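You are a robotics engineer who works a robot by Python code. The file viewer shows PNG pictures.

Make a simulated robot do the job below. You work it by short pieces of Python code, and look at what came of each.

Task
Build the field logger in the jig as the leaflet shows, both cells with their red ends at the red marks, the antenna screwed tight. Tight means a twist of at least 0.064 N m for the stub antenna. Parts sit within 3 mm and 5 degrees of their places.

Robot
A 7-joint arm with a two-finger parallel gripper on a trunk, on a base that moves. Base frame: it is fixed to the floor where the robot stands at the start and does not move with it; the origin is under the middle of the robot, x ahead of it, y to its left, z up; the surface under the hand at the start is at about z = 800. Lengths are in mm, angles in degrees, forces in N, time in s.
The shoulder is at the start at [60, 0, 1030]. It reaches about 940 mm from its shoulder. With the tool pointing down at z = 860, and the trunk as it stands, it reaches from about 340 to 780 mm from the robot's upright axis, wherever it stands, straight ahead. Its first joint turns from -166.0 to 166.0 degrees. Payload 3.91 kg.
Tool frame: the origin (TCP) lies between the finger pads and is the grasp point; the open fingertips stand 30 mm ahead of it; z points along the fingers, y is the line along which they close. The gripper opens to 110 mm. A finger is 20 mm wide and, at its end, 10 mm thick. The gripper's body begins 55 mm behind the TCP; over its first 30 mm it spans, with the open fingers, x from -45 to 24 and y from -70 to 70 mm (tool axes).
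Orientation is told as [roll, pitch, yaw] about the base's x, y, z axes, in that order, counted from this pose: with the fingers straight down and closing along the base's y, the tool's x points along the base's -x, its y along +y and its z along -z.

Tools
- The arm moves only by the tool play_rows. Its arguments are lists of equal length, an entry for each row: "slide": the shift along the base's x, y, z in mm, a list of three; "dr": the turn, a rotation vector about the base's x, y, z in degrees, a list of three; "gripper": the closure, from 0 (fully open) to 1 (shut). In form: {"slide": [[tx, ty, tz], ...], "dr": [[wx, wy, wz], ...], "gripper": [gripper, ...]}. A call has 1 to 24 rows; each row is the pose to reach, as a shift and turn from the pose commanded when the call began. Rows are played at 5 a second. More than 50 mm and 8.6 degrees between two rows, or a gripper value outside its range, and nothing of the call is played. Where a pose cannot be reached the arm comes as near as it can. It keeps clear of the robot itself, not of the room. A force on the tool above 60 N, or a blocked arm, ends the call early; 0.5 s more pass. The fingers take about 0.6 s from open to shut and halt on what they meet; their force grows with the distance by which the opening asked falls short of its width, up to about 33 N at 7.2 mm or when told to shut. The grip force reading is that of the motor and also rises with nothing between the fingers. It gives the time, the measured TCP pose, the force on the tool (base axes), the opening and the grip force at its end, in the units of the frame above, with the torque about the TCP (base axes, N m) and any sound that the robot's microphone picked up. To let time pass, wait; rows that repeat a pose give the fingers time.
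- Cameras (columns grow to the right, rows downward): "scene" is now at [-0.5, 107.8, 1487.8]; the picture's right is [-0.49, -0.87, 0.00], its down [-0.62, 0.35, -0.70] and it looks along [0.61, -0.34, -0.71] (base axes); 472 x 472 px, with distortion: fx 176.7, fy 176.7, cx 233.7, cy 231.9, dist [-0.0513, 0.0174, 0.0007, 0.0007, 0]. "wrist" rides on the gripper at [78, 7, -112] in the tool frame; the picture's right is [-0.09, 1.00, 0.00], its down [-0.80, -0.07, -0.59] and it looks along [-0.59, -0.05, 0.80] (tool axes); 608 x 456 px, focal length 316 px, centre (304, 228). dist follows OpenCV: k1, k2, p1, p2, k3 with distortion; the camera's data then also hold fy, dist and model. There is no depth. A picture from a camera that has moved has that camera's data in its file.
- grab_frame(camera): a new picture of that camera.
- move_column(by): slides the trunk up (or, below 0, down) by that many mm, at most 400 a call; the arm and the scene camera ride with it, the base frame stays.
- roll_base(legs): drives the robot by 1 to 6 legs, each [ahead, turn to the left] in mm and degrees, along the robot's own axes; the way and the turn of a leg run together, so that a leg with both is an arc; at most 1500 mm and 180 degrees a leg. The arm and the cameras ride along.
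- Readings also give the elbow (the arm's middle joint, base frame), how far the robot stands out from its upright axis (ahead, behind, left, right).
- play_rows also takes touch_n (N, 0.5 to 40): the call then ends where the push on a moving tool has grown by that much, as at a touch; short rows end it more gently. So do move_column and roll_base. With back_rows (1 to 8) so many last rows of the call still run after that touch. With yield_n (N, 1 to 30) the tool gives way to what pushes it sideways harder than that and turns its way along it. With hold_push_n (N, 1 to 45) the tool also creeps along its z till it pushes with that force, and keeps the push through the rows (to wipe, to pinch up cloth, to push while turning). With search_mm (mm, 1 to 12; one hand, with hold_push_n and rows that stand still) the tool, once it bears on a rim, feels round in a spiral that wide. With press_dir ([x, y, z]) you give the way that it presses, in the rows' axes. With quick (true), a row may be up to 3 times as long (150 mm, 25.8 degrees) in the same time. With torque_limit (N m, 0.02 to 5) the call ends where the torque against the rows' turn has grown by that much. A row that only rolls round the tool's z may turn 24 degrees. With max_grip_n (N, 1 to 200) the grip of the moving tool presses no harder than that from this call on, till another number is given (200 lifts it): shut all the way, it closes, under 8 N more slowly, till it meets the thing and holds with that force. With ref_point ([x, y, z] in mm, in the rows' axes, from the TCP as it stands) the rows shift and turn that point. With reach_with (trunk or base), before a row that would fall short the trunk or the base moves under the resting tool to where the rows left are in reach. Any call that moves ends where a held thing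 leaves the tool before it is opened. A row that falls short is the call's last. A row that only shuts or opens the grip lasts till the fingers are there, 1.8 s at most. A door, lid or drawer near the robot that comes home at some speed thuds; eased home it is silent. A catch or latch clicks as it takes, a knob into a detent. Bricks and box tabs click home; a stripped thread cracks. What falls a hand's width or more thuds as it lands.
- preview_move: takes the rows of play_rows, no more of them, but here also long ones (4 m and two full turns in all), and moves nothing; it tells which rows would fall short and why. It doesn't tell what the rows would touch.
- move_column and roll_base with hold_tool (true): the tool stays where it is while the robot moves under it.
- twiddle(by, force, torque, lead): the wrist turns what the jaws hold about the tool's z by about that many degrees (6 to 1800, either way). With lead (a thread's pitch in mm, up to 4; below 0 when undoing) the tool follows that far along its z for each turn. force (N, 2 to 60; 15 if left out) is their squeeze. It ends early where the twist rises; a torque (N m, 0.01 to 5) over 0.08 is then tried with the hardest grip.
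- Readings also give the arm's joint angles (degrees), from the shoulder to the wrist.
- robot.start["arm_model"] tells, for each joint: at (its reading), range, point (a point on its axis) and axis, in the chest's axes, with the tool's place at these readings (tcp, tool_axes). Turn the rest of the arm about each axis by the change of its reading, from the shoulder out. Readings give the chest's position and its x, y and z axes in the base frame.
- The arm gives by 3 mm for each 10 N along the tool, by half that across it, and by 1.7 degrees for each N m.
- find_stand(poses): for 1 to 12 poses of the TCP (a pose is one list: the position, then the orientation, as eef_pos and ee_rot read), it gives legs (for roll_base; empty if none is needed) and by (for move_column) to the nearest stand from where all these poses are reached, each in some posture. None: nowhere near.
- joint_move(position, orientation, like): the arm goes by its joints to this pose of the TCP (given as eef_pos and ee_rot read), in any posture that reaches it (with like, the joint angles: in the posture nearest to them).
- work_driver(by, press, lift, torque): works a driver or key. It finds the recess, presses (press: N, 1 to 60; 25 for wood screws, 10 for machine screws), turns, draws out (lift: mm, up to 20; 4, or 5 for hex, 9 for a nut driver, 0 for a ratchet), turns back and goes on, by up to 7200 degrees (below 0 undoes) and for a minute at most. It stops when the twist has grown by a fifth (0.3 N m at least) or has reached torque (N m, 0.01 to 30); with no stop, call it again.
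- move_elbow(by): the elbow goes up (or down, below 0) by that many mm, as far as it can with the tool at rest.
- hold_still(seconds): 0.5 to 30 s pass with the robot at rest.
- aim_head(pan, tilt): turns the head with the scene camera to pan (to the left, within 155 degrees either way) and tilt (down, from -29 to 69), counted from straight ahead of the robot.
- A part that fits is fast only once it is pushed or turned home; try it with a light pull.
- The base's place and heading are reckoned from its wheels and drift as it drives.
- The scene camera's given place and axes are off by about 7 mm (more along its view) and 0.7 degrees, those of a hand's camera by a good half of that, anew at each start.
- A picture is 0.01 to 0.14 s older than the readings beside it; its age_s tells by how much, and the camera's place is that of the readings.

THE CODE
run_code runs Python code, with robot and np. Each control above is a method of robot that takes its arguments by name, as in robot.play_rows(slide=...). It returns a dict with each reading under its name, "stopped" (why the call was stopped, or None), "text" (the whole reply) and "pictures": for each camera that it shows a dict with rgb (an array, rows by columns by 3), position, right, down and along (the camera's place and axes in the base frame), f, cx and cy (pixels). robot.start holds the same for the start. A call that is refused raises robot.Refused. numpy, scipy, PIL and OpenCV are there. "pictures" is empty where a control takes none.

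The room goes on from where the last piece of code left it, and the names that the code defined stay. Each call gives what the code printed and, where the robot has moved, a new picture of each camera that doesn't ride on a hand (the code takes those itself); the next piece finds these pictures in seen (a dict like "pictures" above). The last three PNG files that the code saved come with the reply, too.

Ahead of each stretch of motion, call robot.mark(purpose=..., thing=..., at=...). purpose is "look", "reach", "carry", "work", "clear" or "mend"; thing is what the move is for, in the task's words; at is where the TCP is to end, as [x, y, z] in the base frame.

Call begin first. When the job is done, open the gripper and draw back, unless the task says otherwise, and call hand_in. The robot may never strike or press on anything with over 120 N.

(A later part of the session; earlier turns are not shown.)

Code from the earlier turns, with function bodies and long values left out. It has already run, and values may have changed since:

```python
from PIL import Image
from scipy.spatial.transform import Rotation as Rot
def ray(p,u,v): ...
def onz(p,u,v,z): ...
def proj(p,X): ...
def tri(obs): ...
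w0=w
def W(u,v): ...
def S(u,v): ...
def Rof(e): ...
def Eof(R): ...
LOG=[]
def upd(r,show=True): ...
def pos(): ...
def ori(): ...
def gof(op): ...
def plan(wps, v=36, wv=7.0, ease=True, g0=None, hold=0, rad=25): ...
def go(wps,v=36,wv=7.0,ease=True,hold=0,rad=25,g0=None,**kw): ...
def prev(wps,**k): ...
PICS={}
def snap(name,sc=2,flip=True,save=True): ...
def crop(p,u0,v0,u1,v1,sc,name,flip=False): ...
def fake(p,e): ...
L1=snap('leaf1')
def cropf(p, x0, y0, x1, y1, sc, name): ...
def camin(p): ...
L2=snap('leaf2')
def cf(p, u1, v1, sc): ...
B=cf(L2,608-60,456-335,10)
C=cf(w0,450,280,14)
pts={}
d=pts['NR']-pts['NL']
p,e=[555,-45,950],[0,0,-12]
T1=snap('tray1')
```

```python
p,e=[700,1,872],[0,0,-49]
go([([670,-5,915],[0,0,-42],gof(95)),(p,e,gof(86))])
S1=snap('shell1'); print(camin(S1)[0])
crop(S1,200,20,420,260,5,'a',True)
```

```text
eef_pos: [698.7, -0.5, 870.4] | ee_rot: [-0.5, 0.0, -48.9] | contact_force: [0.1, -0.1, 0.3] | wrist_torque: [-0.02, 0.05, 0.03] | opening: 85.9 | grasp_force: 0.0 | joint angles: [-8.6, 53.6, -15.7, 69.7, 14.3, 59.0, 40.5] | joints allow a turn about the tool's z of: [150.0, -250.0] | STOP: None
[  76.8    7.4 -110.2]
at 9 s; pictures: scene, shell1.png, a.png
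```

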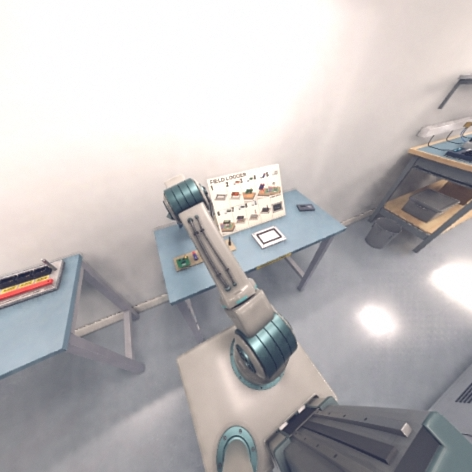

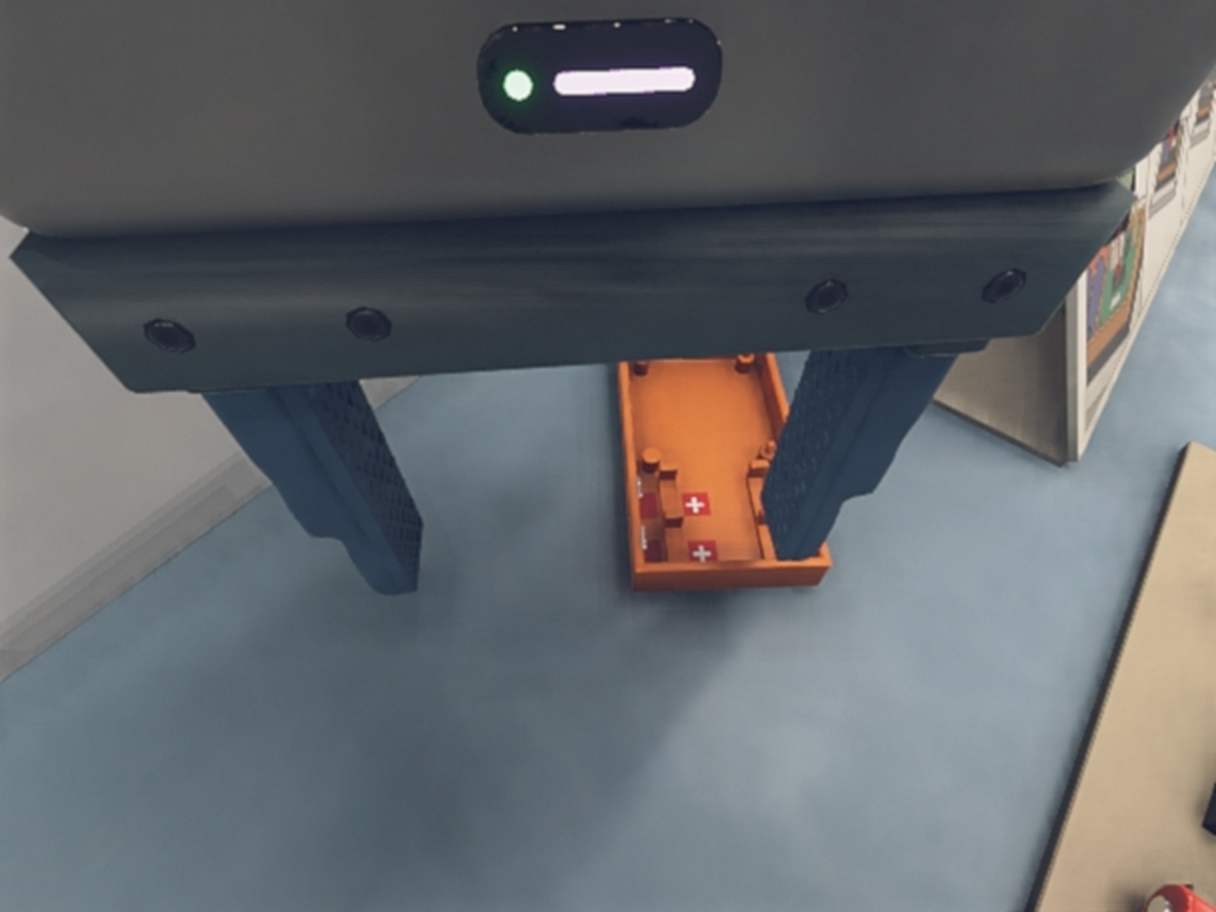

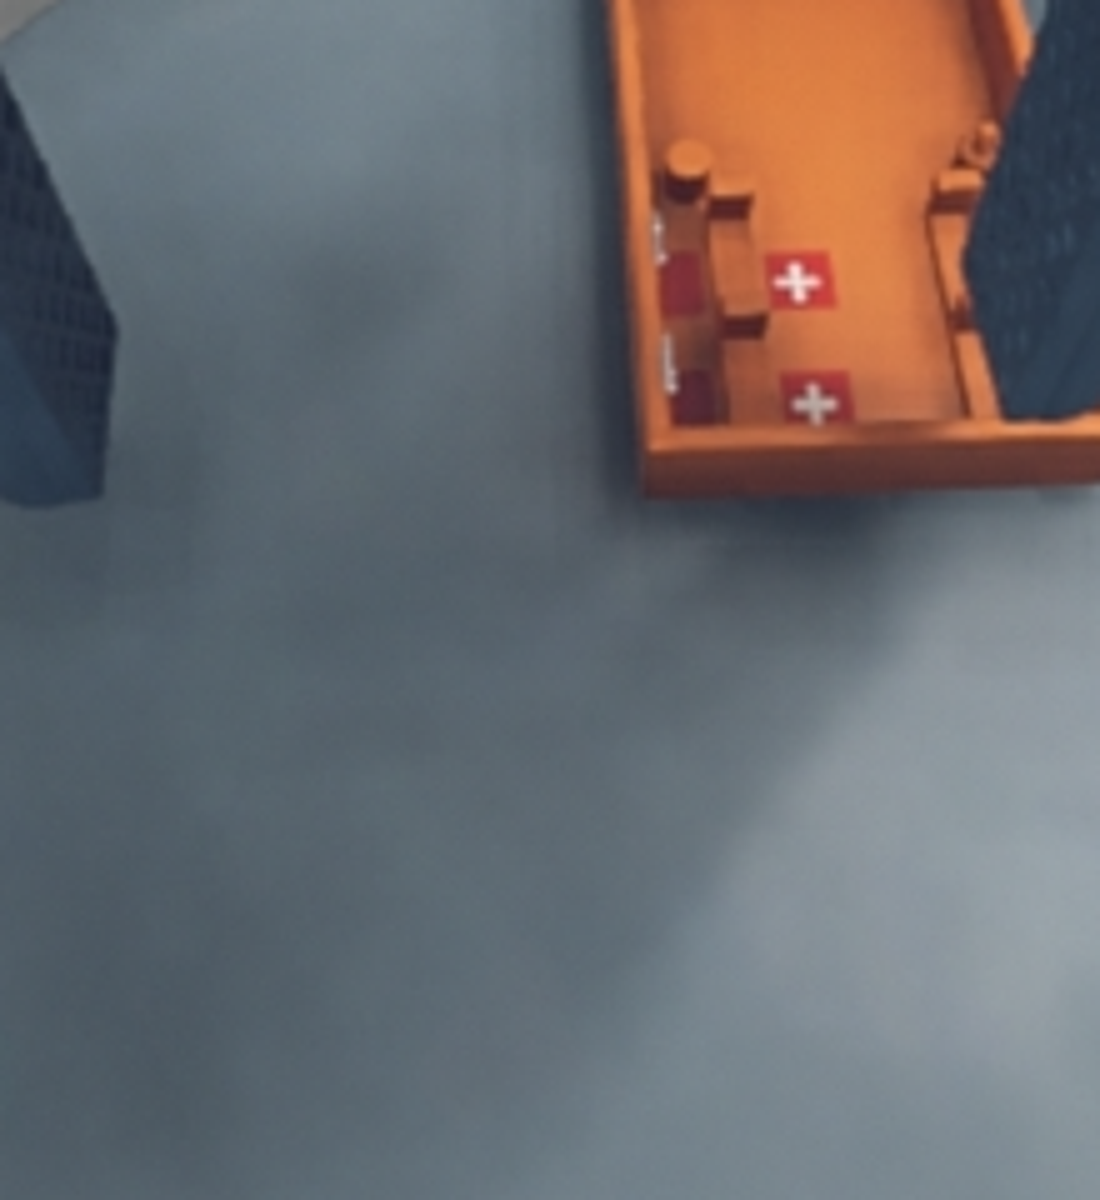

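```python
from PIL import ImageDraw
PICS['w0']=w0; w0['tcp']=np.array(robot.start['eef_pos']); w0['R']=Rof([0,0,0])
def overlay(p,polys,name,box=(0,0,608,456),sc=2,flip=True,dots=()):
    u0,v0,u1,v1=box
    im=Image.fromarray(p['rgb'][v0:v1,u0:u1]).resize(((u1-u0)*sc,(v1-v0)*sc),Image.BICUBIC);d=ImageDraw.Draw(im)
    for poly in polys:
        q=(proj(p,poly)+.5-[u0,v0])*sc
        d.line([tuple(a) for a in q],fill=(0,255,0),width=1)
    for X in dots:
        q=(proj(p,X)[0]+.5-[u0,v0])*sc; d.ellipse([q[0]-2,q[1]-2,q[0]+2,q[1]+2],fill=(255,0,255))
    (im.rotate(180) if flip else im).save(name+'.png')
poly=[pts[k] for k in('FL','NL','NR','FR','FL')]
overlay(S1,[poly],'a');overlay(T1,[poly],'b')
for p in (w0,L1,L2,T1,S1): print({k:(np.round(v,4).tolist() if k not in('R',) else '') for k,v in p.items() if k!='rgb'})
```

```text
{'position': [303.3, -150.7, 1258.8], 'right': [0.0886, 0.996, -0.0006], 'down': [0.8007, -0.0709, 0.5949], 'along': [0.5925, -0.0532, -0.8038], 'f': 315.7, 'cx': 304.0, 'cy': 228.0, 'age_s': 0.036, 'tcp': [381.7, -155.6, 1148.3], 'R': ''}
{'position': [350.7, -342.3, 1102.9], 'right': [0.0498, 0.9987, 0.0084], 'down': [0.3186, -0.0239, 0.9476], 'along': [0.9466, -0.0445, -0.3194], 'f': 315.7, 'cx': 304.0, 'cy': 228.0, 'age_s': 0.033, 'tcp': [478.5, -346.3, 1057.3], 'R': '', 'op': 110.0}
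{'position': [354.6, -227.1, 1121.7], 'right': [0.0439, 0.999, 0.0065], 'down': [0.3152, -0.02, 0.9489], 'along': [0.948, -0.0396, -0.3157], 'f': 315.7, 'cx': 304.0, 'cy': 228.0, 'age_s': 0.024, 'tcp': [481.2, -230.8, 1076.5], 'R': '', 'op': 110.0}
{'position': [481.4, -22.5, 1061.2], 'right': [0.2953, 0.9554, 0.0024], 'down': [0.7667, -0.2385, 0.5961], 'along': [0.57, -0.1741, -0.8029], 'f': 315.7, 'cx': 304.0, 'cy': 228.0, 'age_s': 0.022, 'tcp': [555.8, -43.8, 950.2], 'R': '', 'op': 110.0}
{'position': [654.5, 62.9, 980.5], 'right': [0.8091, 0.5875, -0.0087], 'down': [0.4764, -0.6472, 0.5952], 'along': [0.3441, -0.4858, -0.8035], 'f': 315.7, 'cx': 304.0, 'cy': 228.0, 'age_s': 0.032, 'tcp': [698.7, -0.5, 870.4], 'R': '', 'op': 85.9}
at 9 s; pictures: a.png, b.png
```

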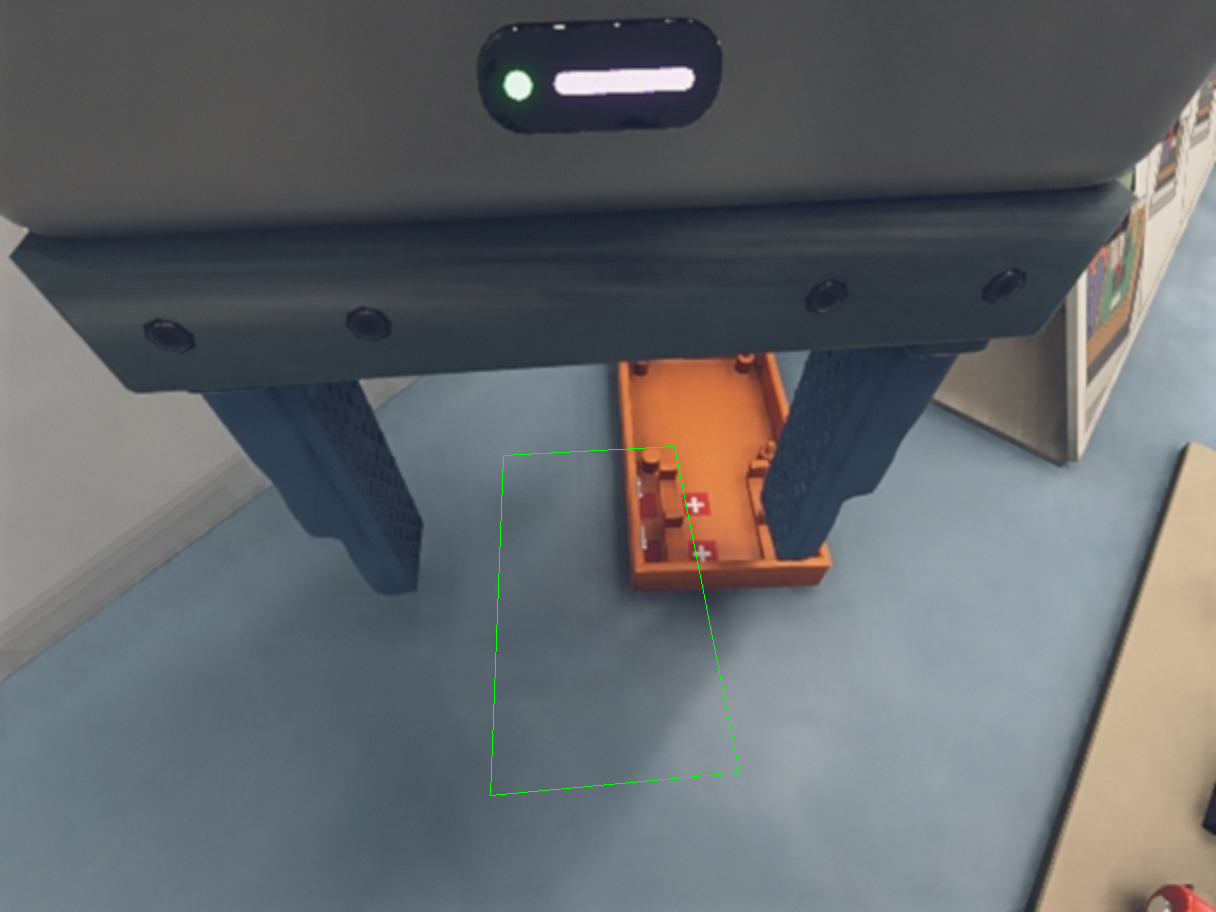

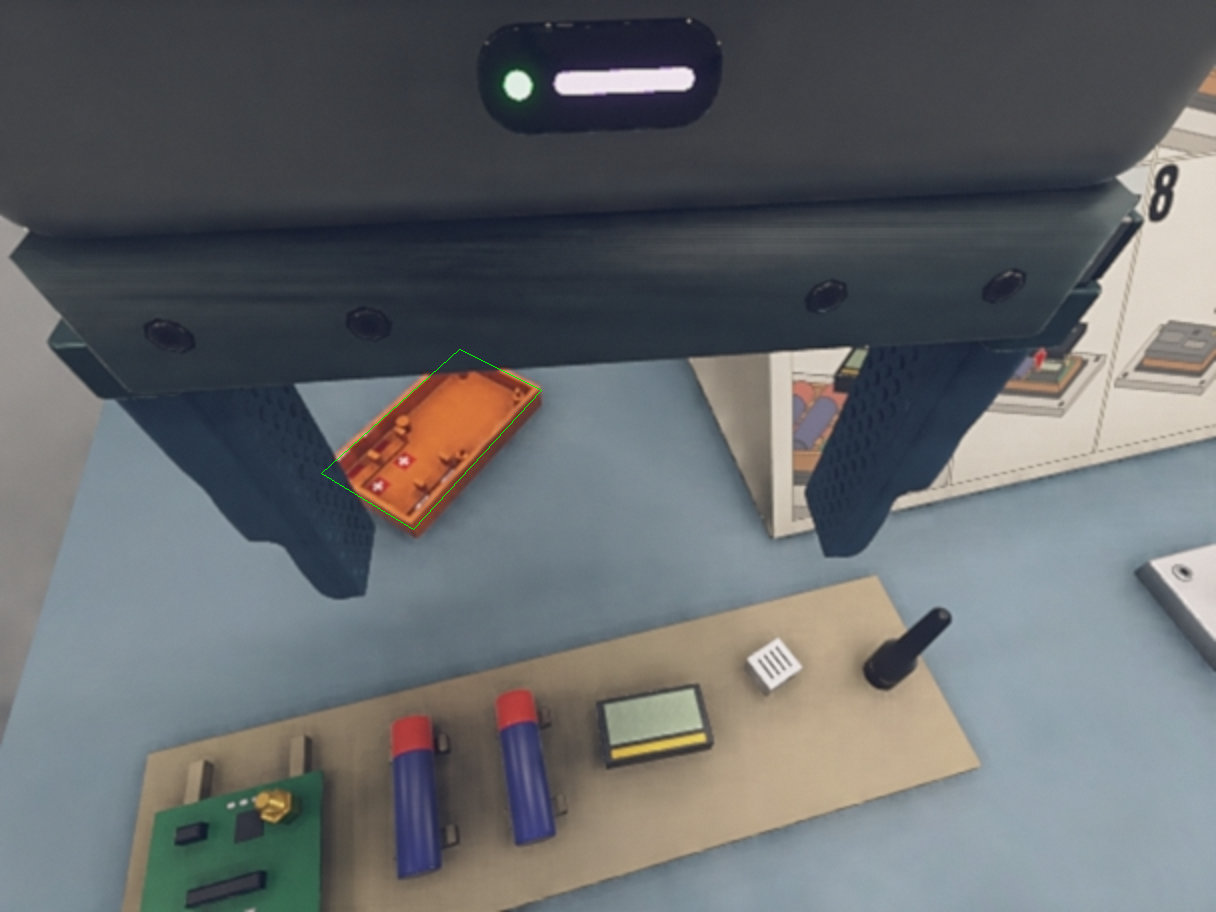

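```python
def F(p,x,y): return (p,608-x/2-.5,456-y/2-.5)
S2=snap('shell2'); print({k:(np.round(v,4).tolist() if k not in('R',) else '') for k,v in S2.items() if k!='rgb'})
X,e=tri([F(T1,876,575),W(611,381)]);print('tray FR',X,e, (np.array([608,456])-proj(S1,X)-.5)*2)
X,e=tri([F(T1,774,537),W(655,410),F(L1,181,880),F(L2,417,903)]);print('leaf BL',X,e, (np.array([608,456])-proj(S1,X)-.5)*2)
print(tri([F(T1,378,485),F(S1,702,552)]),tri([F(T1,404,461),F(S1,695,504)]))
print(onz(*F(S1,702,552),798),onz(*F(S1,695,504),798))
print(onz(*F(T1,378,485),798),onz(*F(T1,404,461),798))
print(LOG[-1])
Image.fromarray(seen['scene']['rgb'][150:320,140:310]).resize((1020,1020),Image.LANCZOS).save('s0.png')
```

```text
{'position': [654.4, 62.8, 980.7], 'right': [0.8091, 0.5875, -0.0083], 'down': [0.4762, -0.6471, 0.5954], 'along': [0.3445, -0.4858, -0.8033], 'f': 315.7, 'cx': 304.0, 'cy': 228.0, 'age_s': 0.028, 'tcp': [698.7, -0.5, 870.4], 'R': '', 'op': 85.9}
tray FR [ 564.1 -172.5  802.7] [array([ 0.1, -1.7]), array([-0.3,  0.9])] [[1193.3  445.4]]
leaf BL [ 594.7 -137.7  801.6] [array([ 0.3, -2.5]), array([-0.4,  0.1]), array([-0.7,  1.5]), array([-0.1,  0.9])] [[1078.3  469.7]]
(array([659.5,  13.2, 857.1]), [array([-9.6, 22.8]), array([-13.2, -49.6])]) (array([667.5,   3.3, 857.6]), [array([-7.3, 21.1]), array([-11.9, -43.2])])
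[685.  -34.1 798. ] [696.3 -48.4 798. ]
[684.5  35.7 798. ] [695.7  21.6 798. ]
time_s: 8.6
eef_pos: [698.7, -0.5, 870.4]
ee_rot: [-0.5, 0.0, -48.9]
contact_force: [0.1, -0.1, 0.3]
wrist_torque: [-0.02, 0.05, 0.03]
opening: 85.9
grasp_force: 0.0
joint angles: [-8.6, 53.6, -15.7, 69.7, 14.3, 59.0, 40.5]
elbow: [385.9, 39.2, 1225.1]
joints allow a turn about the tool's z of: [150.0, -250.0]
trunk travel left (down, up): [-475.0, 135.0]
robot x, y, heading: [3.5, 0.2, 0.1]
stands out: [759.0, 250.0, 258.0, 258.0]
chest position: [-0.1, 0.1, 1029.8]
chest axes: [[1.0, 0.0, -0.0002], [0.0, 1.0, -0.0001], [0.0002, 0.0001, 1.0]]
head pan, tilt: [-29.1, 45.3]
at 9 s; pictures: shell2.png, s0.png
```

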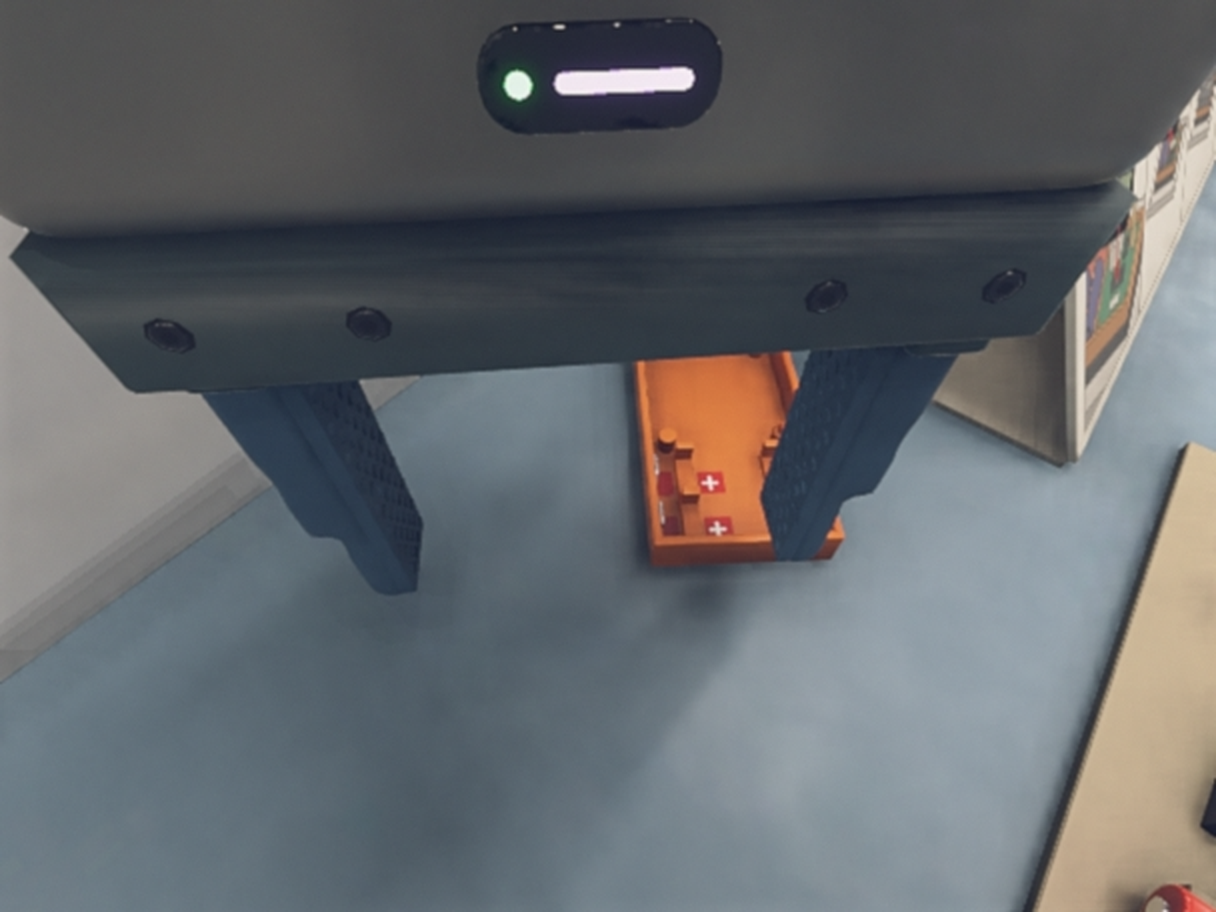

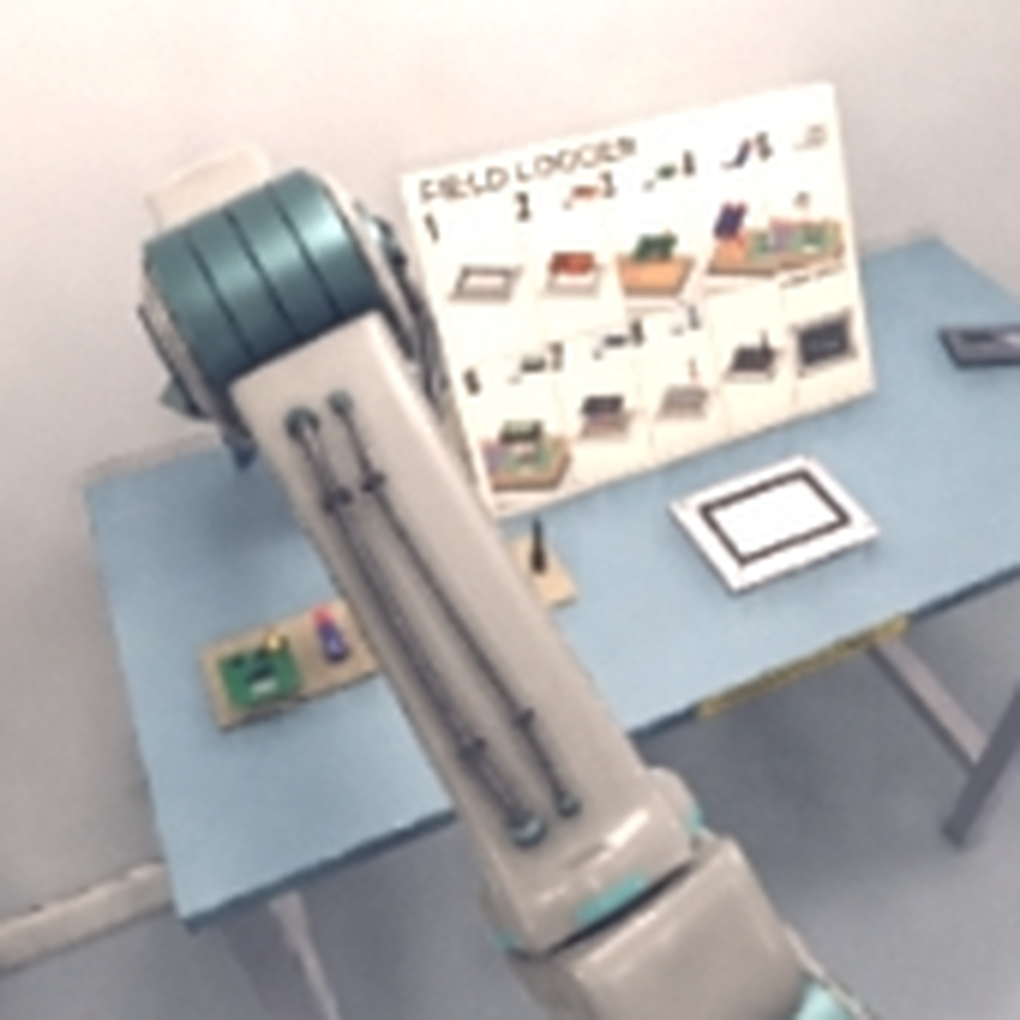

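```python
import time
time.sleep(1.0)
S3=snap('shell3')
print(np.abs(S3['rgb'].astype(int)-S2['rgb']).max(axis=2)[150:290,170:300].mean(), (np.abs(S3['rgb'].astype(int)-S2['rgb']).max(axis=2)>40).sum())
cropf(S3,600,330,880,600,8,'a')
```

```text
6.651428571428571 0
at 9 s; pictures: shell3.png, a.png
```

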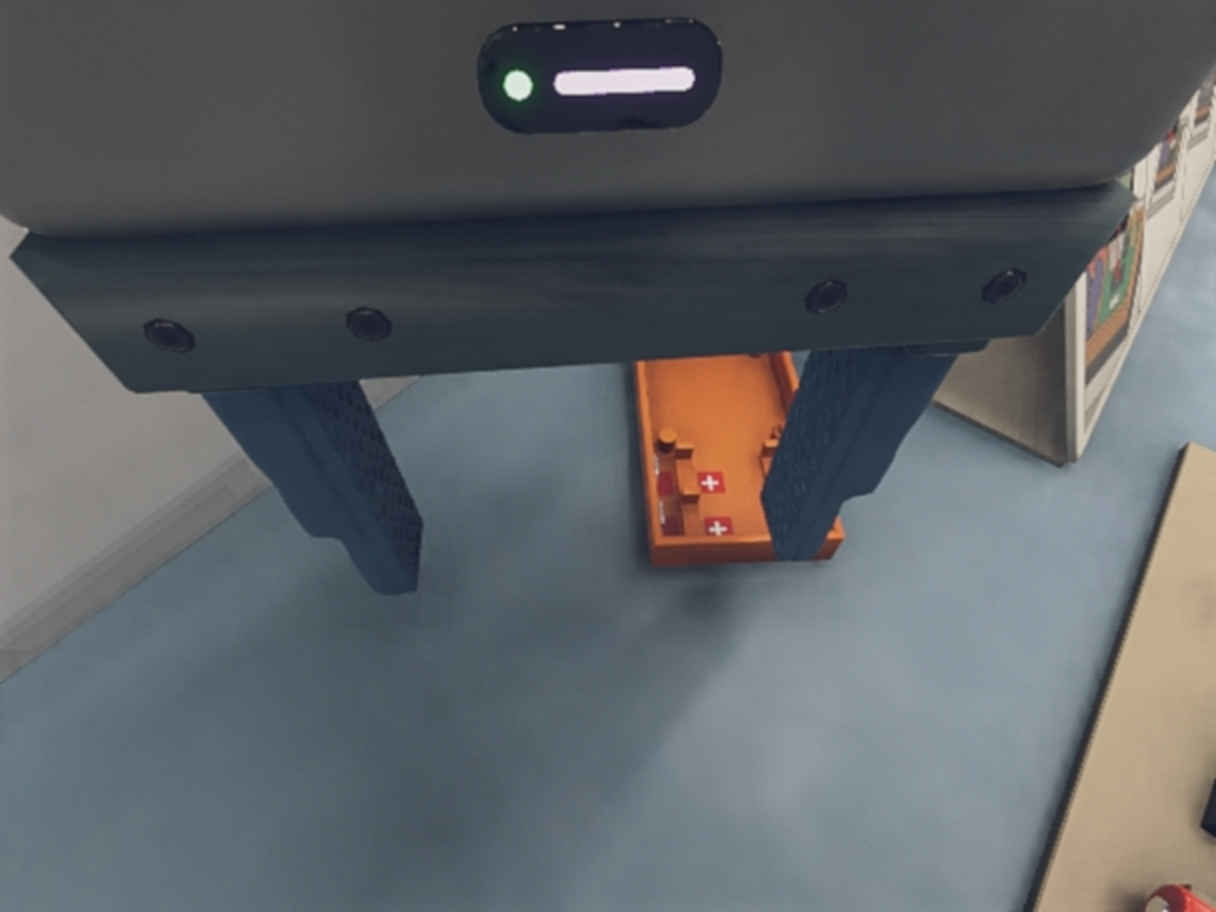

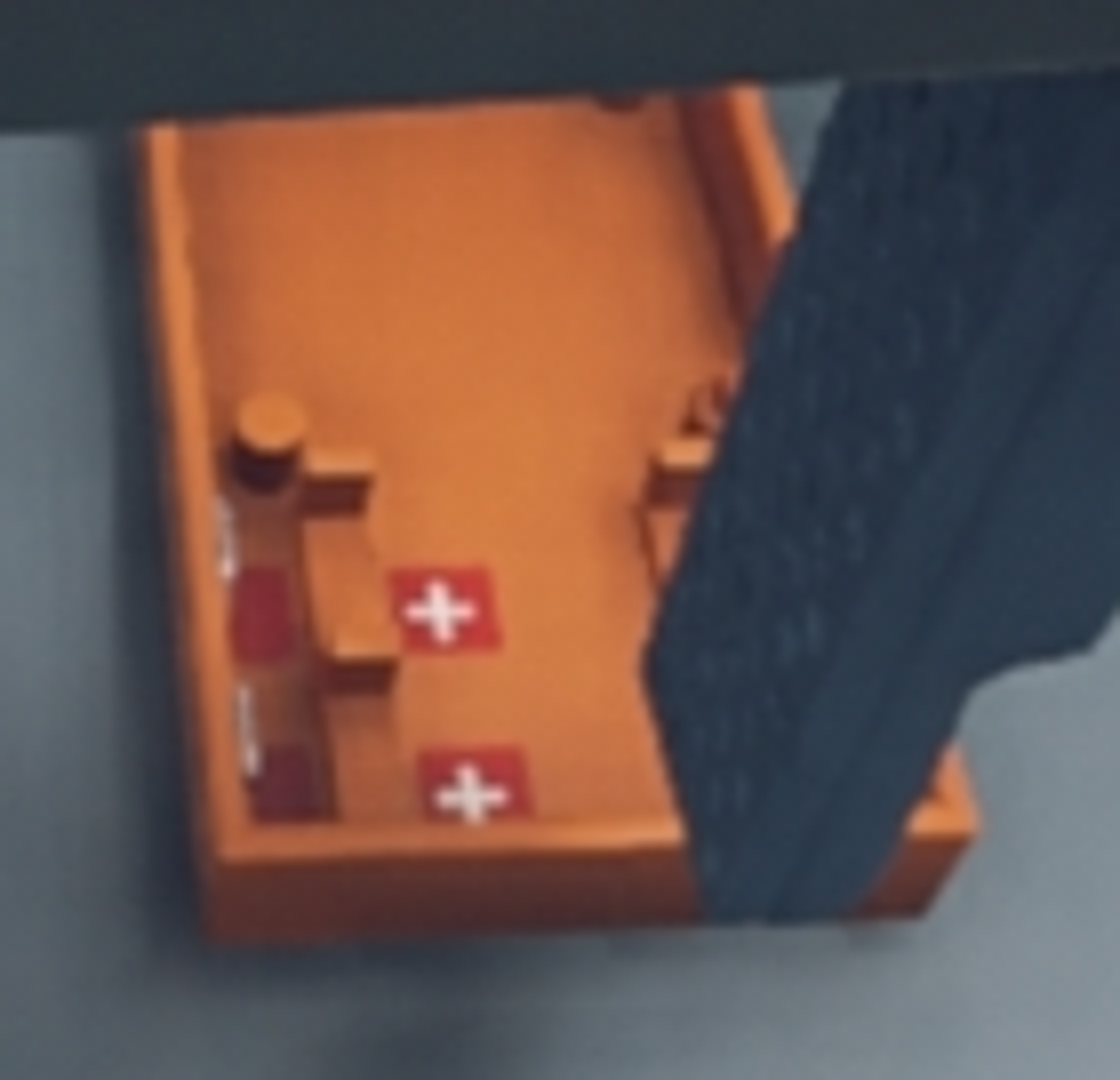

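```python
np.set_printoptions(precision=2,suppress=True)
seq=[w0,L1,L2,T1,S1]
tg=[([478,-345,1058],[-3,-35,3]),([482,-232,1075],[-3,-35,3]),([555,-45,950],[0,0,-12]),([700,1,872],[0,0,-49])]
cT=np.mean([camin(p)[0] for p in seq],0); cM=Rot.from_matrix([camin(p)[1] for p in seq]).mean().as_matrix()
print(cT,cM)
def tcp_from_cam(p):
    M=Rot.from_matrix(np.array([p['right'],p['down'],p['along']]).T).as_matrix();R=M@cM.T;return p['position']-R@cT,R
cp=w0['tcp'].copy();cR=w0['R'].copy()
for i,p in enumerate(seq):
    if i: 
        cp=cp+np.array(tg[i-1][0])-seq[i-1]['tcp']; cR=Rof(tg[i-1][1])@seq[i-1]['R'].T@cR
    t,R=tcp_from_cam(p)
    print('cmd',cp,Eof(cR),' read-cmd',p['tcp']-cp,Eof(p['R'])-Eof(cR),' cam-cmd',t-cp,Eof(R)-Eof(cR))
A=cf(S3,608-300,456-165,8)
fl=onz(*A(208,858),812);nl=onz(*A(980,832),812);f2=onz(*A(140,130),812);n2=onz(*A(757,85),812)
print(fl,nl,np.linalg.norm(fl-nl),f2,n2)
for a,b in((fl,f2),(nl,n2),(nl,fl)):d=b-a;print(np.degrees(np.arctan2(d[1],d[0])))
print(onz(*A(210,942),798),onz(*A(925,915),798))
print('leaf TL',tri([F(L2,447,375),S(402,178)]))
for n,o in dict(TR=[F(L2,1143,344),S(831,84)],BR=[F(L1,1024,879),W(167,424)],back=[S(415,397),F(T1,690,360)],p1=[F(L2,460,397),F(L1,235,372)]).items(): print(n,tri(o))
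print(onz(*F(S3,935,402),798),onz(*F(S3,1062,465),798),onz(*F(T1,690,360),798),onz(*F(T1,774,537),798))
cropf(S3,900,180,1216,500,7,'a')
```

```text
[  77.63    5.47 -110.46] [[-0.09 -0.8  -0.59]
 [ 1.   -0.07 -0.05]
 [-0.   -0.59  0.8 ]]
cmd [ 381.7 -155.6 1148.3] [0. 0. 0.]  read-cmd [0. 0. 0.] [0. 0. 0.]  cam-cmd [-0.72 -0.77  0.09] [-0.04 -0.03 -0.09]
cmd [ 478. -345. 1058.] [ -3. -35.   3.]  read-cmd [ 0.5 -1.3 -0.7] [-0.   0.1 -0.2]  cam-cmd [-0.35 -1.94 -1.15] [ 0.11  0.2  -0.11]
cmd [ 481.5 -230.7 1075.7] [ -3.  -35.1   3.2]  read-cmd [-0.3 -0.1  0.8] [-0.1  0.2  0.1]  cam-cmd [ 0.24 -0.39  0.43] [-0.05  0.09  0.12]
cmd [555.3 -44.9 949.2] [  0.04  -0.2  -12.09]  read-cmd [0.5 1.1 1. ] [ 0.26 -0.   -0.21]  cam-cmd [1.12 0.85 1.7 ] [ 0.08  0.06 -0.09]
cmd [699.5  -0.1 871. ] [ -0.26   0.01 -48.79]  read-cmd [-0.8 -0.4 -0.6] [-0.24 -0.01 -0.11]  cam-cmd [ 1.06  0.14 -0.89] [-0.25 -0.02 -0.23]
[696.11 -20.1  812.  ] [649.97 -56.69 812.  ] 58.88675278096025 [743.59 -80.2  812.  ] [ 699.8  -119.97  812.  ]
-51.68769464491819
-51.780936233196066
38.4093697096682
[695.27 -20.78 798.  ] [650.11 -56.83 798.  ]
leaf TL (array([ 741.87, -151.27, 1055.22]), [array([-4.3,  7.1]), array([-0.6,  2. ])])
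TR (array([ 718.93, -570.15, 1063.18]), [array([-5.6, -0.2]), array([-0.9, -0.1])])
BR (array([ 570.43, -558.26,  802.21]), [array([-0.2,  0.9]), array([ 0.2, -0.4])])
back (array([559.14, -71.81, 988.03]), [array([-1.8,  2.8]), array([-27.3,  31. ])])
p1 (array([ 692.65, -161.23, 1041.52]), [array([ 0.2, -2.2]), array([-0.1,  2.3])])
[ 645.66 -143.39  798.  ] [ 598.67 -140.77  798.  ] [ 719.89 -146.28  798.  ] [ 598.61 -140.76  798.  ]
at 9 s; pictures: a.png
```

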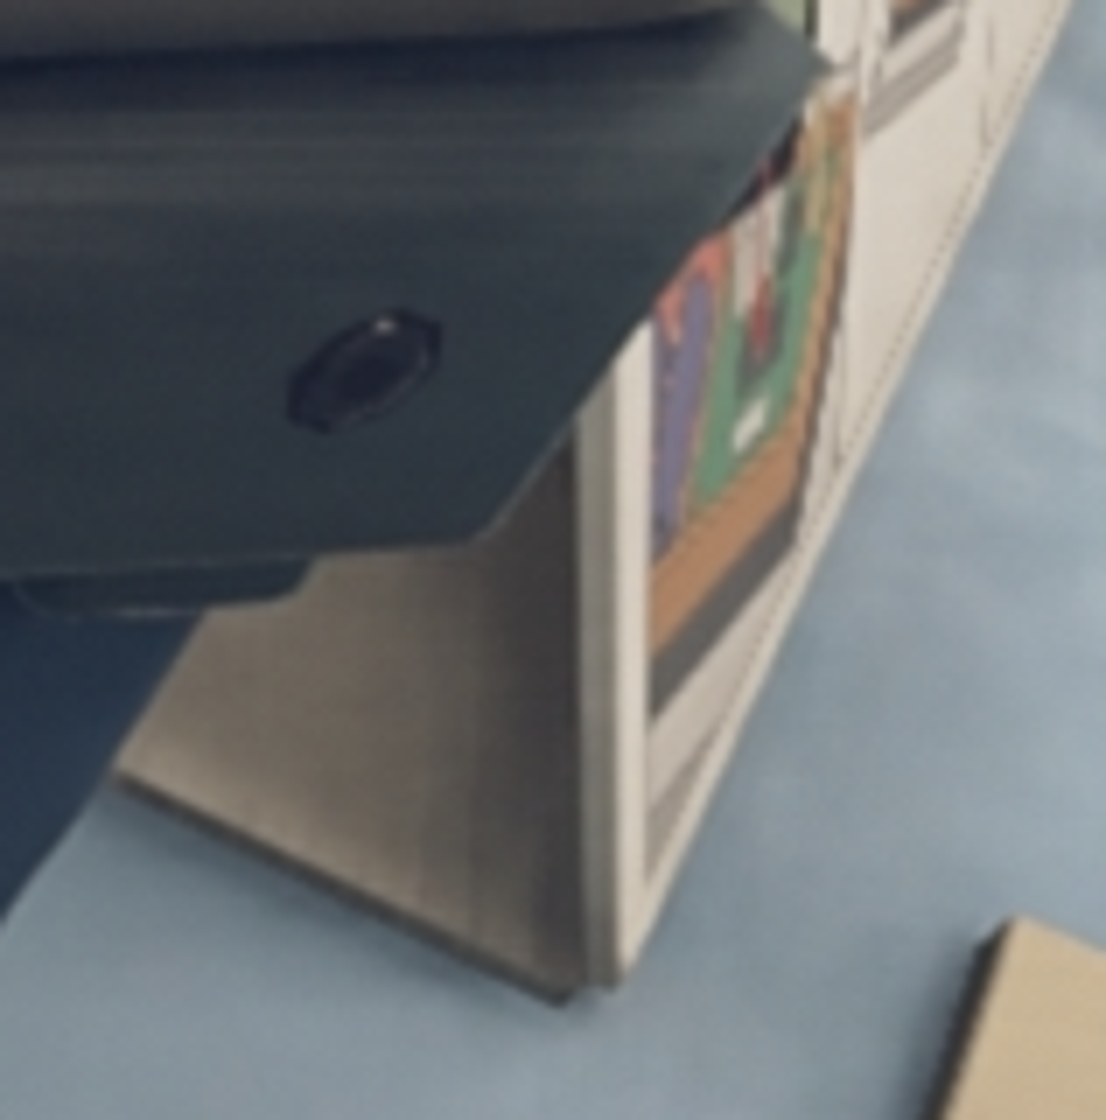

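```python
def toolcam(p): # the picture with its camera in tool coordinates
    return dict(rgb=p['rgb'],position=cT,right=cM[:,0],down=cM[:,1],along=cM[:,2],f=315.7,cx=304,cy=228)
def fing(op): return [np.array([[-10,s*op/2,0],[-10,s*op/2,30],[10,s*op/2,30],[10,s*op/2,0],[10,s*op/2,30],[10,s*(op/2+10),30]]) for s in(1,-1)]
overlay(toolcam(T1),fing(110)+[np.array([[24,-70,-55],[24,70,-55]])],'a',box=(80,140,560,300),sc=3)
tc=toolcam(T1)
def ontool(tc,u,v,ax,val):
    d=ray(tc,u,v);o=tc['position'];return o+d*(val-o[ax])/d[ax]
for xy in[(130,392),(1040,335),(12,257),(1137,197),(0,215),(1130,175)]: print(xy,ontool(*F(tc,*xy),0,24))
crop(w0,100,100,245,195,9,'b',True)
```

```text
(130, 392) [ 24.    55.91 -56.32]
(1040, 335) [ 24.   -53.13 -56.32]
(12, 257) [ 24.    55.61 -74.66]
(1137, 197) [ 24.  -52.6 -74.9]
(0, 215) [ 24.    53.58 -78.83]
(1130, 175) [ 24.   -50.15 -77.34]
at 9 s; pictures: a.png, b.png
```

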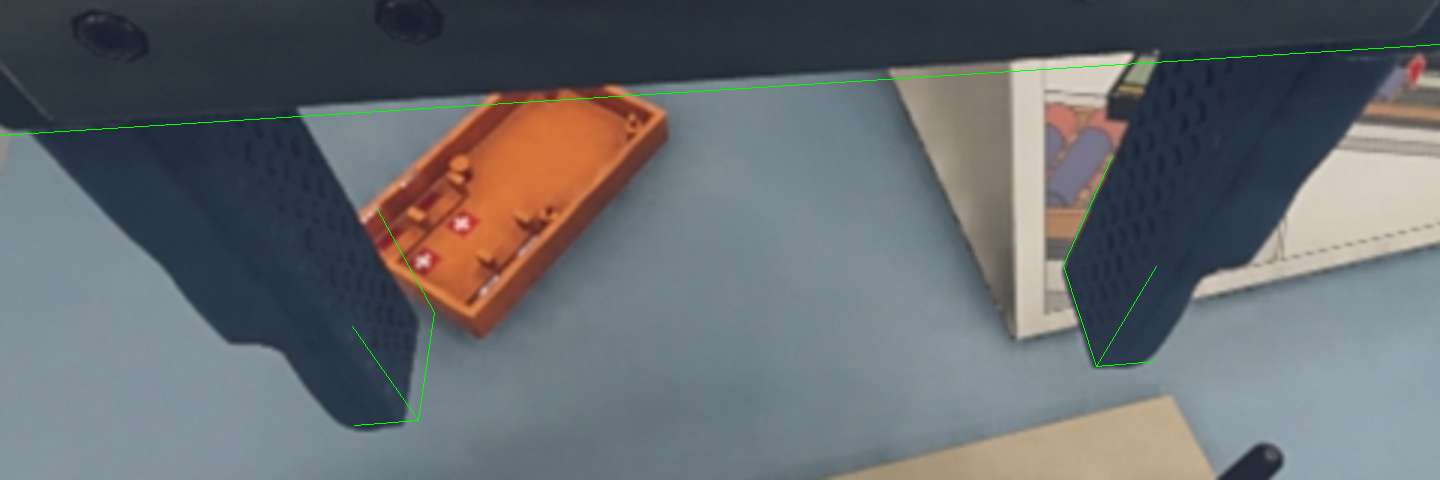

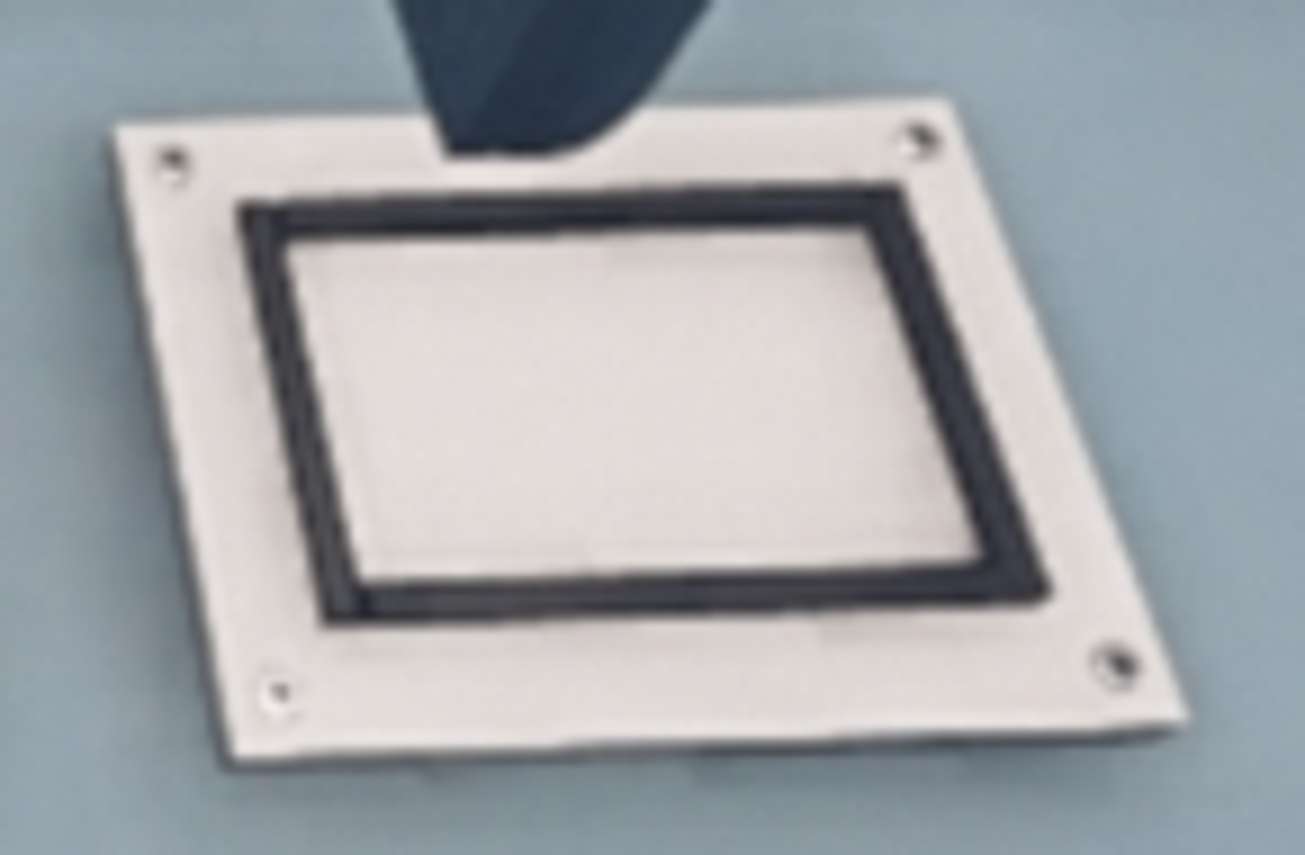

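```python
def tiles(items,name,sc=12,half=20,flip=False,cols=4,gamma=1.0):
    # items: (picture,u,v); shows each neighbourhood unflipped with a pixel grid
    n=len(items);s=2*half*sc;out=Image.new('RGB',(min(n,cols)*s,((n-1)//cols+1)*s))
    for i,(p,u,v) in enumerate(items):
        u=int(round(u));v=int(round(v))
        a=np.pad(p['rgb'],((half,half),(half,half),(0,0)))[v:v+2*half,u:u+2*half]
        a=(255*(a/255.)**gamma).astype('uint8')
        im=Image.fromarray(a).resize((s,s),Image.BICUBIC);d=ImageDraw.Draw(im)
        for k in range(u-half,u+half):
            if k%5==0: x=(k-u+half+.5)*sc;d.line([(x,0),(x,8)],fill=(255,255,0));d.text((x+2,8),str(k),fill=(255,255,0))
        for k in range(v-half,v+half):
            if k%5==0: y=(k-v+half+.5)*sc;d.line([(0,y),(8,y)],fill=(255,255,0));d.text((10,y-5),str(k),fill=(255,255,0))
        for k in range(u-half,u+half):
            for l in range(v-half,v+half):
                if k%5==0 and l%5==0: x=(k-u+half+.5)*sc;y=(l-v+half+.5)*sc;d.ellipse([x-1,y-1,x+1,y+1],fill=(255,255,0))
        out.paste(im,((i%cols)*s,(i//cols)*s))
    out.save(name+'.png')
tiles([(L1,425,176),(L1,195,192),(T1,425,176),(T1,195,192),(S3,400,176),(S3,218,192)],'a',sc=9,half=27,cols=3,gamma=.7)
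```

```text
at 9 s; pictures: a.png
```

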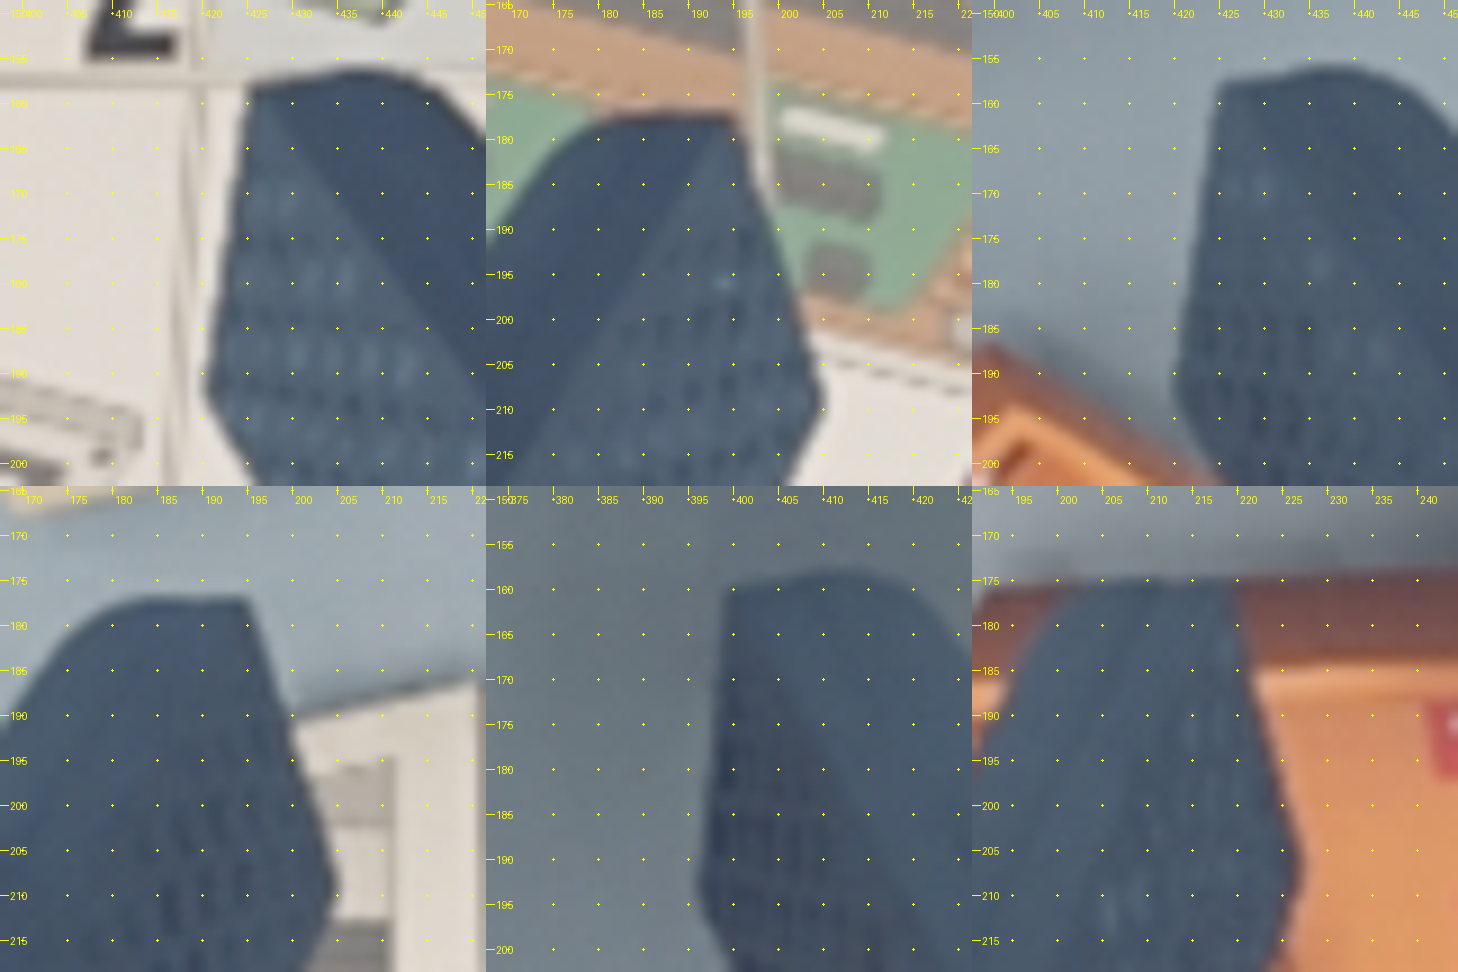

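```python
from scipy.optimize import least_squares
FO=[([10,55,30],(424.9,157.8)),([-10,55,30],(419.9,192.3)),([10,-55,30],(195.0,177.1)),([-10,-55,30],(205.2,209.3)),
    ([10,42.95,30],(399.0,159.9)),([-10,42.95,30],(395.9,193.8)),([10,-42.95,30],(219.4,175.0)),([-10,-42.95,30],(227.5,207.2))]
def mk(c,M): return dict(position=c,right=M[:,0],down=M[:,1],along=M[:,2],f=315.7,cx=303.5,cy=227.5)
def res(x):
    c=cT+x[:3];M=Rot.from_rotvec(np.radians(x[3:6])).as_matrix()@cM;tc=mk(c,M)
    r=[(proj(tc,np.array(X)*[x[6]/10,1,1])[0]-uv)/.3 for X,uv in FO]
    return np.r_[np.ravel(r),x[:3]/3,x[3:6]/.35,(x[6]-10)/.4]
s=least_squares(res,np.r_[np.zeros(6),10]);print(s.x,s.fun[:16]*.3,cT+s.x[:3])
cT2=cT+s.x[:3];cM2=Rot.from_rotvec(np.radians(s.x[3:6])).as_matrix()@cM
def bestpose(p):
    t,R=tcp_from_cam(p); return (t+p['tcp'])/2, Rot.from_matrix([R,p['R']]).mean().as_matrix()
def cal(p):
    t,R=bestpose(p);q=mk(t+R@cT2,R@cM2);q['rgb']=p['rgb'];q['tcp']=t;q['R']=R;return q
def C_(o): return (cal(o[0]),o[1],o[2])
for n,o in dict(trayFR=[F(T1,876,575),W(611,381),F(S3,1190,443)],leafBL=[F(T1,774,537),W(655,410),F(L1,181,880),F(L2,417,903),F(S3,1078,461)],
   plus1=[B(273,573),C(377,604),F(T1,378,485)],plus2=[B(438,495),C(497,527),F(T1,404,461)],NL=[B(203,728),C(436,765),F(T1,412,527)],NLb=[B(230,820),C(470,815),F(T1,416,538)]).items():
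    print(n,tri(o));print('   ',tri([C_(a) for a in o]))
```

```text
[-2.28 -2.01  2.43 -0.19  0.11  0.15  9.27] [ 0.12 -0.05  0.04 -0.14 -0.22  0.    0.03 -0.24 -0.05  0.04 -0.21  0.27
 -0.22  0.05  0.53  0.06] [  75.35    3.46 -108.03]
trayFR (array([ 564.54, -172.9 ,  802.4 ]), [array([ 0.1, -1.3]), array([-0.5,  1.1]), array([-0.5, -1. ])])
    (array([ 565.18, -172.39,  801.87]), [array([ 0.2, -1. ]), array([-0.4,  0.8]), array([-0.4, -0.6])])
leafBL (array([ 594.75, -138.16,  802.45]), [array([-0.3, -1.9]), array([-0.6,  0.4]), array([-1. ,  2.1]), array([-0.5,  1.5]), array([-0.8, -3.4])])
    (array([ 595.96, -138.26,  802.78]), [array([-0.1, -0.5]), array([-0.8,  0.7]), array([ 0.8, -0.5]), array([-0. ,  0.7]), array([ 0. , -1.7])])
plus1 (array([682.55,  35.97, 797.83]), [array([-0.6,  0.8]), array([0. , 0.4]), array([ 0. , -1.7])])
    (array([680.86,  33.33, 801.43]), [array([0. , 0.2]), array([-0.3,  0.5]), array([ 0.2, -1.1])])
plus2 (array([693.9 ,  21.65, 798.17]), [array([-0.4,  0.7]), array([0.1, 0.3]), array([-0.1, -1.3])])
    (array([692.19,  19.29, 801.5 ]), [array([0.1, 0. ]), array([-0.2,  0.3]), array([ 0.1, -0.6])])
NL (array([645.93,  20.21, 810.34]), [array([-0. , -0.2]), array([0. , 0.5]), array([-0.1, -0.8])])
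    (array([644.88,  17.89, 813.55]), [array([ 0.6, -0.9]), array([-0.2,  0.7]), array([ 0. , -0.2])])
NLb (array([649.27,  21.7 , 794.1 ]), [array([-0.9,  0.8]), array([0.5, 0.3]), array([-0.4, -1.3])])
    (array([648.25,  19.47, 797.44]), [array([-0.3,  0.1]), array([0.2, 0.4]), array([-0.2, -0.8])])
at 9 s; pictures: none, as the robot has not moved
```

```python
c3=cal(S3);A=cf(c3,608-300,456-165,8)
for z in(812,814,816):
    fl=onz(*A(208,858),z);nl=onz(*A(980,832),z);f2=onz(*A(140,130),z);n2=onz(*A(757,85),z)
    print(z,fl,nl,np.linalg.norm(fl-nl),[np.degrees(np.arctan2((b-a)[1],(b-a)[0])) for a,b in((fl,f2),(nl,n2),(nl,fl))])
print(onz(*A(210,942),800),onz(*A(925,915),800))
J=cf(cal(w0),245,195,9)
for z in (808,810,812):
    q=[onz(*J(*a),z) for a in[(112,122),(950,95),(1190,720),(232,760)]]
    print(z,np.array(q),np.mean(q,0),[np.linalg.norm(q[i]-q[i-1]) for i in range(4)],[np.degrees(np.arctan2(*(q[i]-q[i-1])[1::-1])) for i in range(4)])
print(tri([J(112,122),F(cal(T1),1150,560)]),tri([J(172,162),F(cal(T1),1183,572)]), onz(*F(cal(T1),1136,574),800))
```

```text
812 [694.93 -21.67 812.  ] [649.41 -57.53 812.  ] 57.946489241021226 [np.float64(-51.72289787576546), np.float64(-51.77943715884933), np.float64(38.225889481840255)]
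814 [694.44 -20.7  814.  ] [649.46 -56.12 814.  ] 57.249771229109555 [np.float64(-51.72289787576543), np.float64(-51.77943715884926), np.float64(38.22588948184019)]
816 [693.94 -19.72 816.  ] [649.51 -54.72 816.  ] 56.55305321719779 [np.float64(-51.722897875765476), np.float64(-51.779437158849255), np.float64(38.225889481840206)]
[693.73 -21.48 800.  ] [649.62 -56.47 800.  ]
808 [[ 532.73 -285.76  808.  ]
 [ 524.33 -435.03  808.  ]
 [ 415.39 -428.59  808.  ]
 [ 423.   -279.51  808.  ]] [ 473.86 -357.22  808.  ] [np.float64(109.91029533804611), np.float64(149.5054088468436), np.float64(109.12936469805663), np.float64(149.27503970843605)] [np.float64(-3.26043934215987), np.float64(-93.22237045539842), np.float64(176.61726459461045), np.float64(87.07752787517408)]
810 [[ 531.72 -285.16  810.  ]
 [ 523.36 -433.77  810.  ]
 [ 414.9  -427.36  810.  ]
 [ 422.48 -278.94  810.  ]] [ 473.12 -356.31  810.  ] [np.float64(109.42000802167131), np.float64(148.83849583872546), np.float64(108.64256095332159), np.float64(148.60915432986167)] [np.float64(-3.260439342159878), np.float64(-93.22237045539838), np.float64(176.61726459461045), np.float64(87.0775278751741)]
812 [[ 530.71 -284.57  812.  ]
 [ 522.38 -432.51  812.  ]
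 [ 414.41 -426.12  812.  ]
 [ 421.96 -278.37  812.  ]] [ 472.37 -355.39  812.  ] [np.float64(108.92972070529642), np.float64(148.1715828306074), np.float64(108.15575720858641), np.float64(147.94326895128722)] [np.float64(-3.260439342159858), np.float64(-93.22237045539839), np.float64(176.61726459461045), np.float64(87.07752787517411)]
(array([ 533.42, -286.04,  808.36]), [array([-0.1,  0.5]), array([-0., -1.])]) (array([ 524.54, -294.61,  808.74]), [array([-0.1,  0.5]), array([-0. , -0.9])]) [ 532.23 -284.22  800.  ]
at 9 s; pictures: none, as the robot has not moved
```

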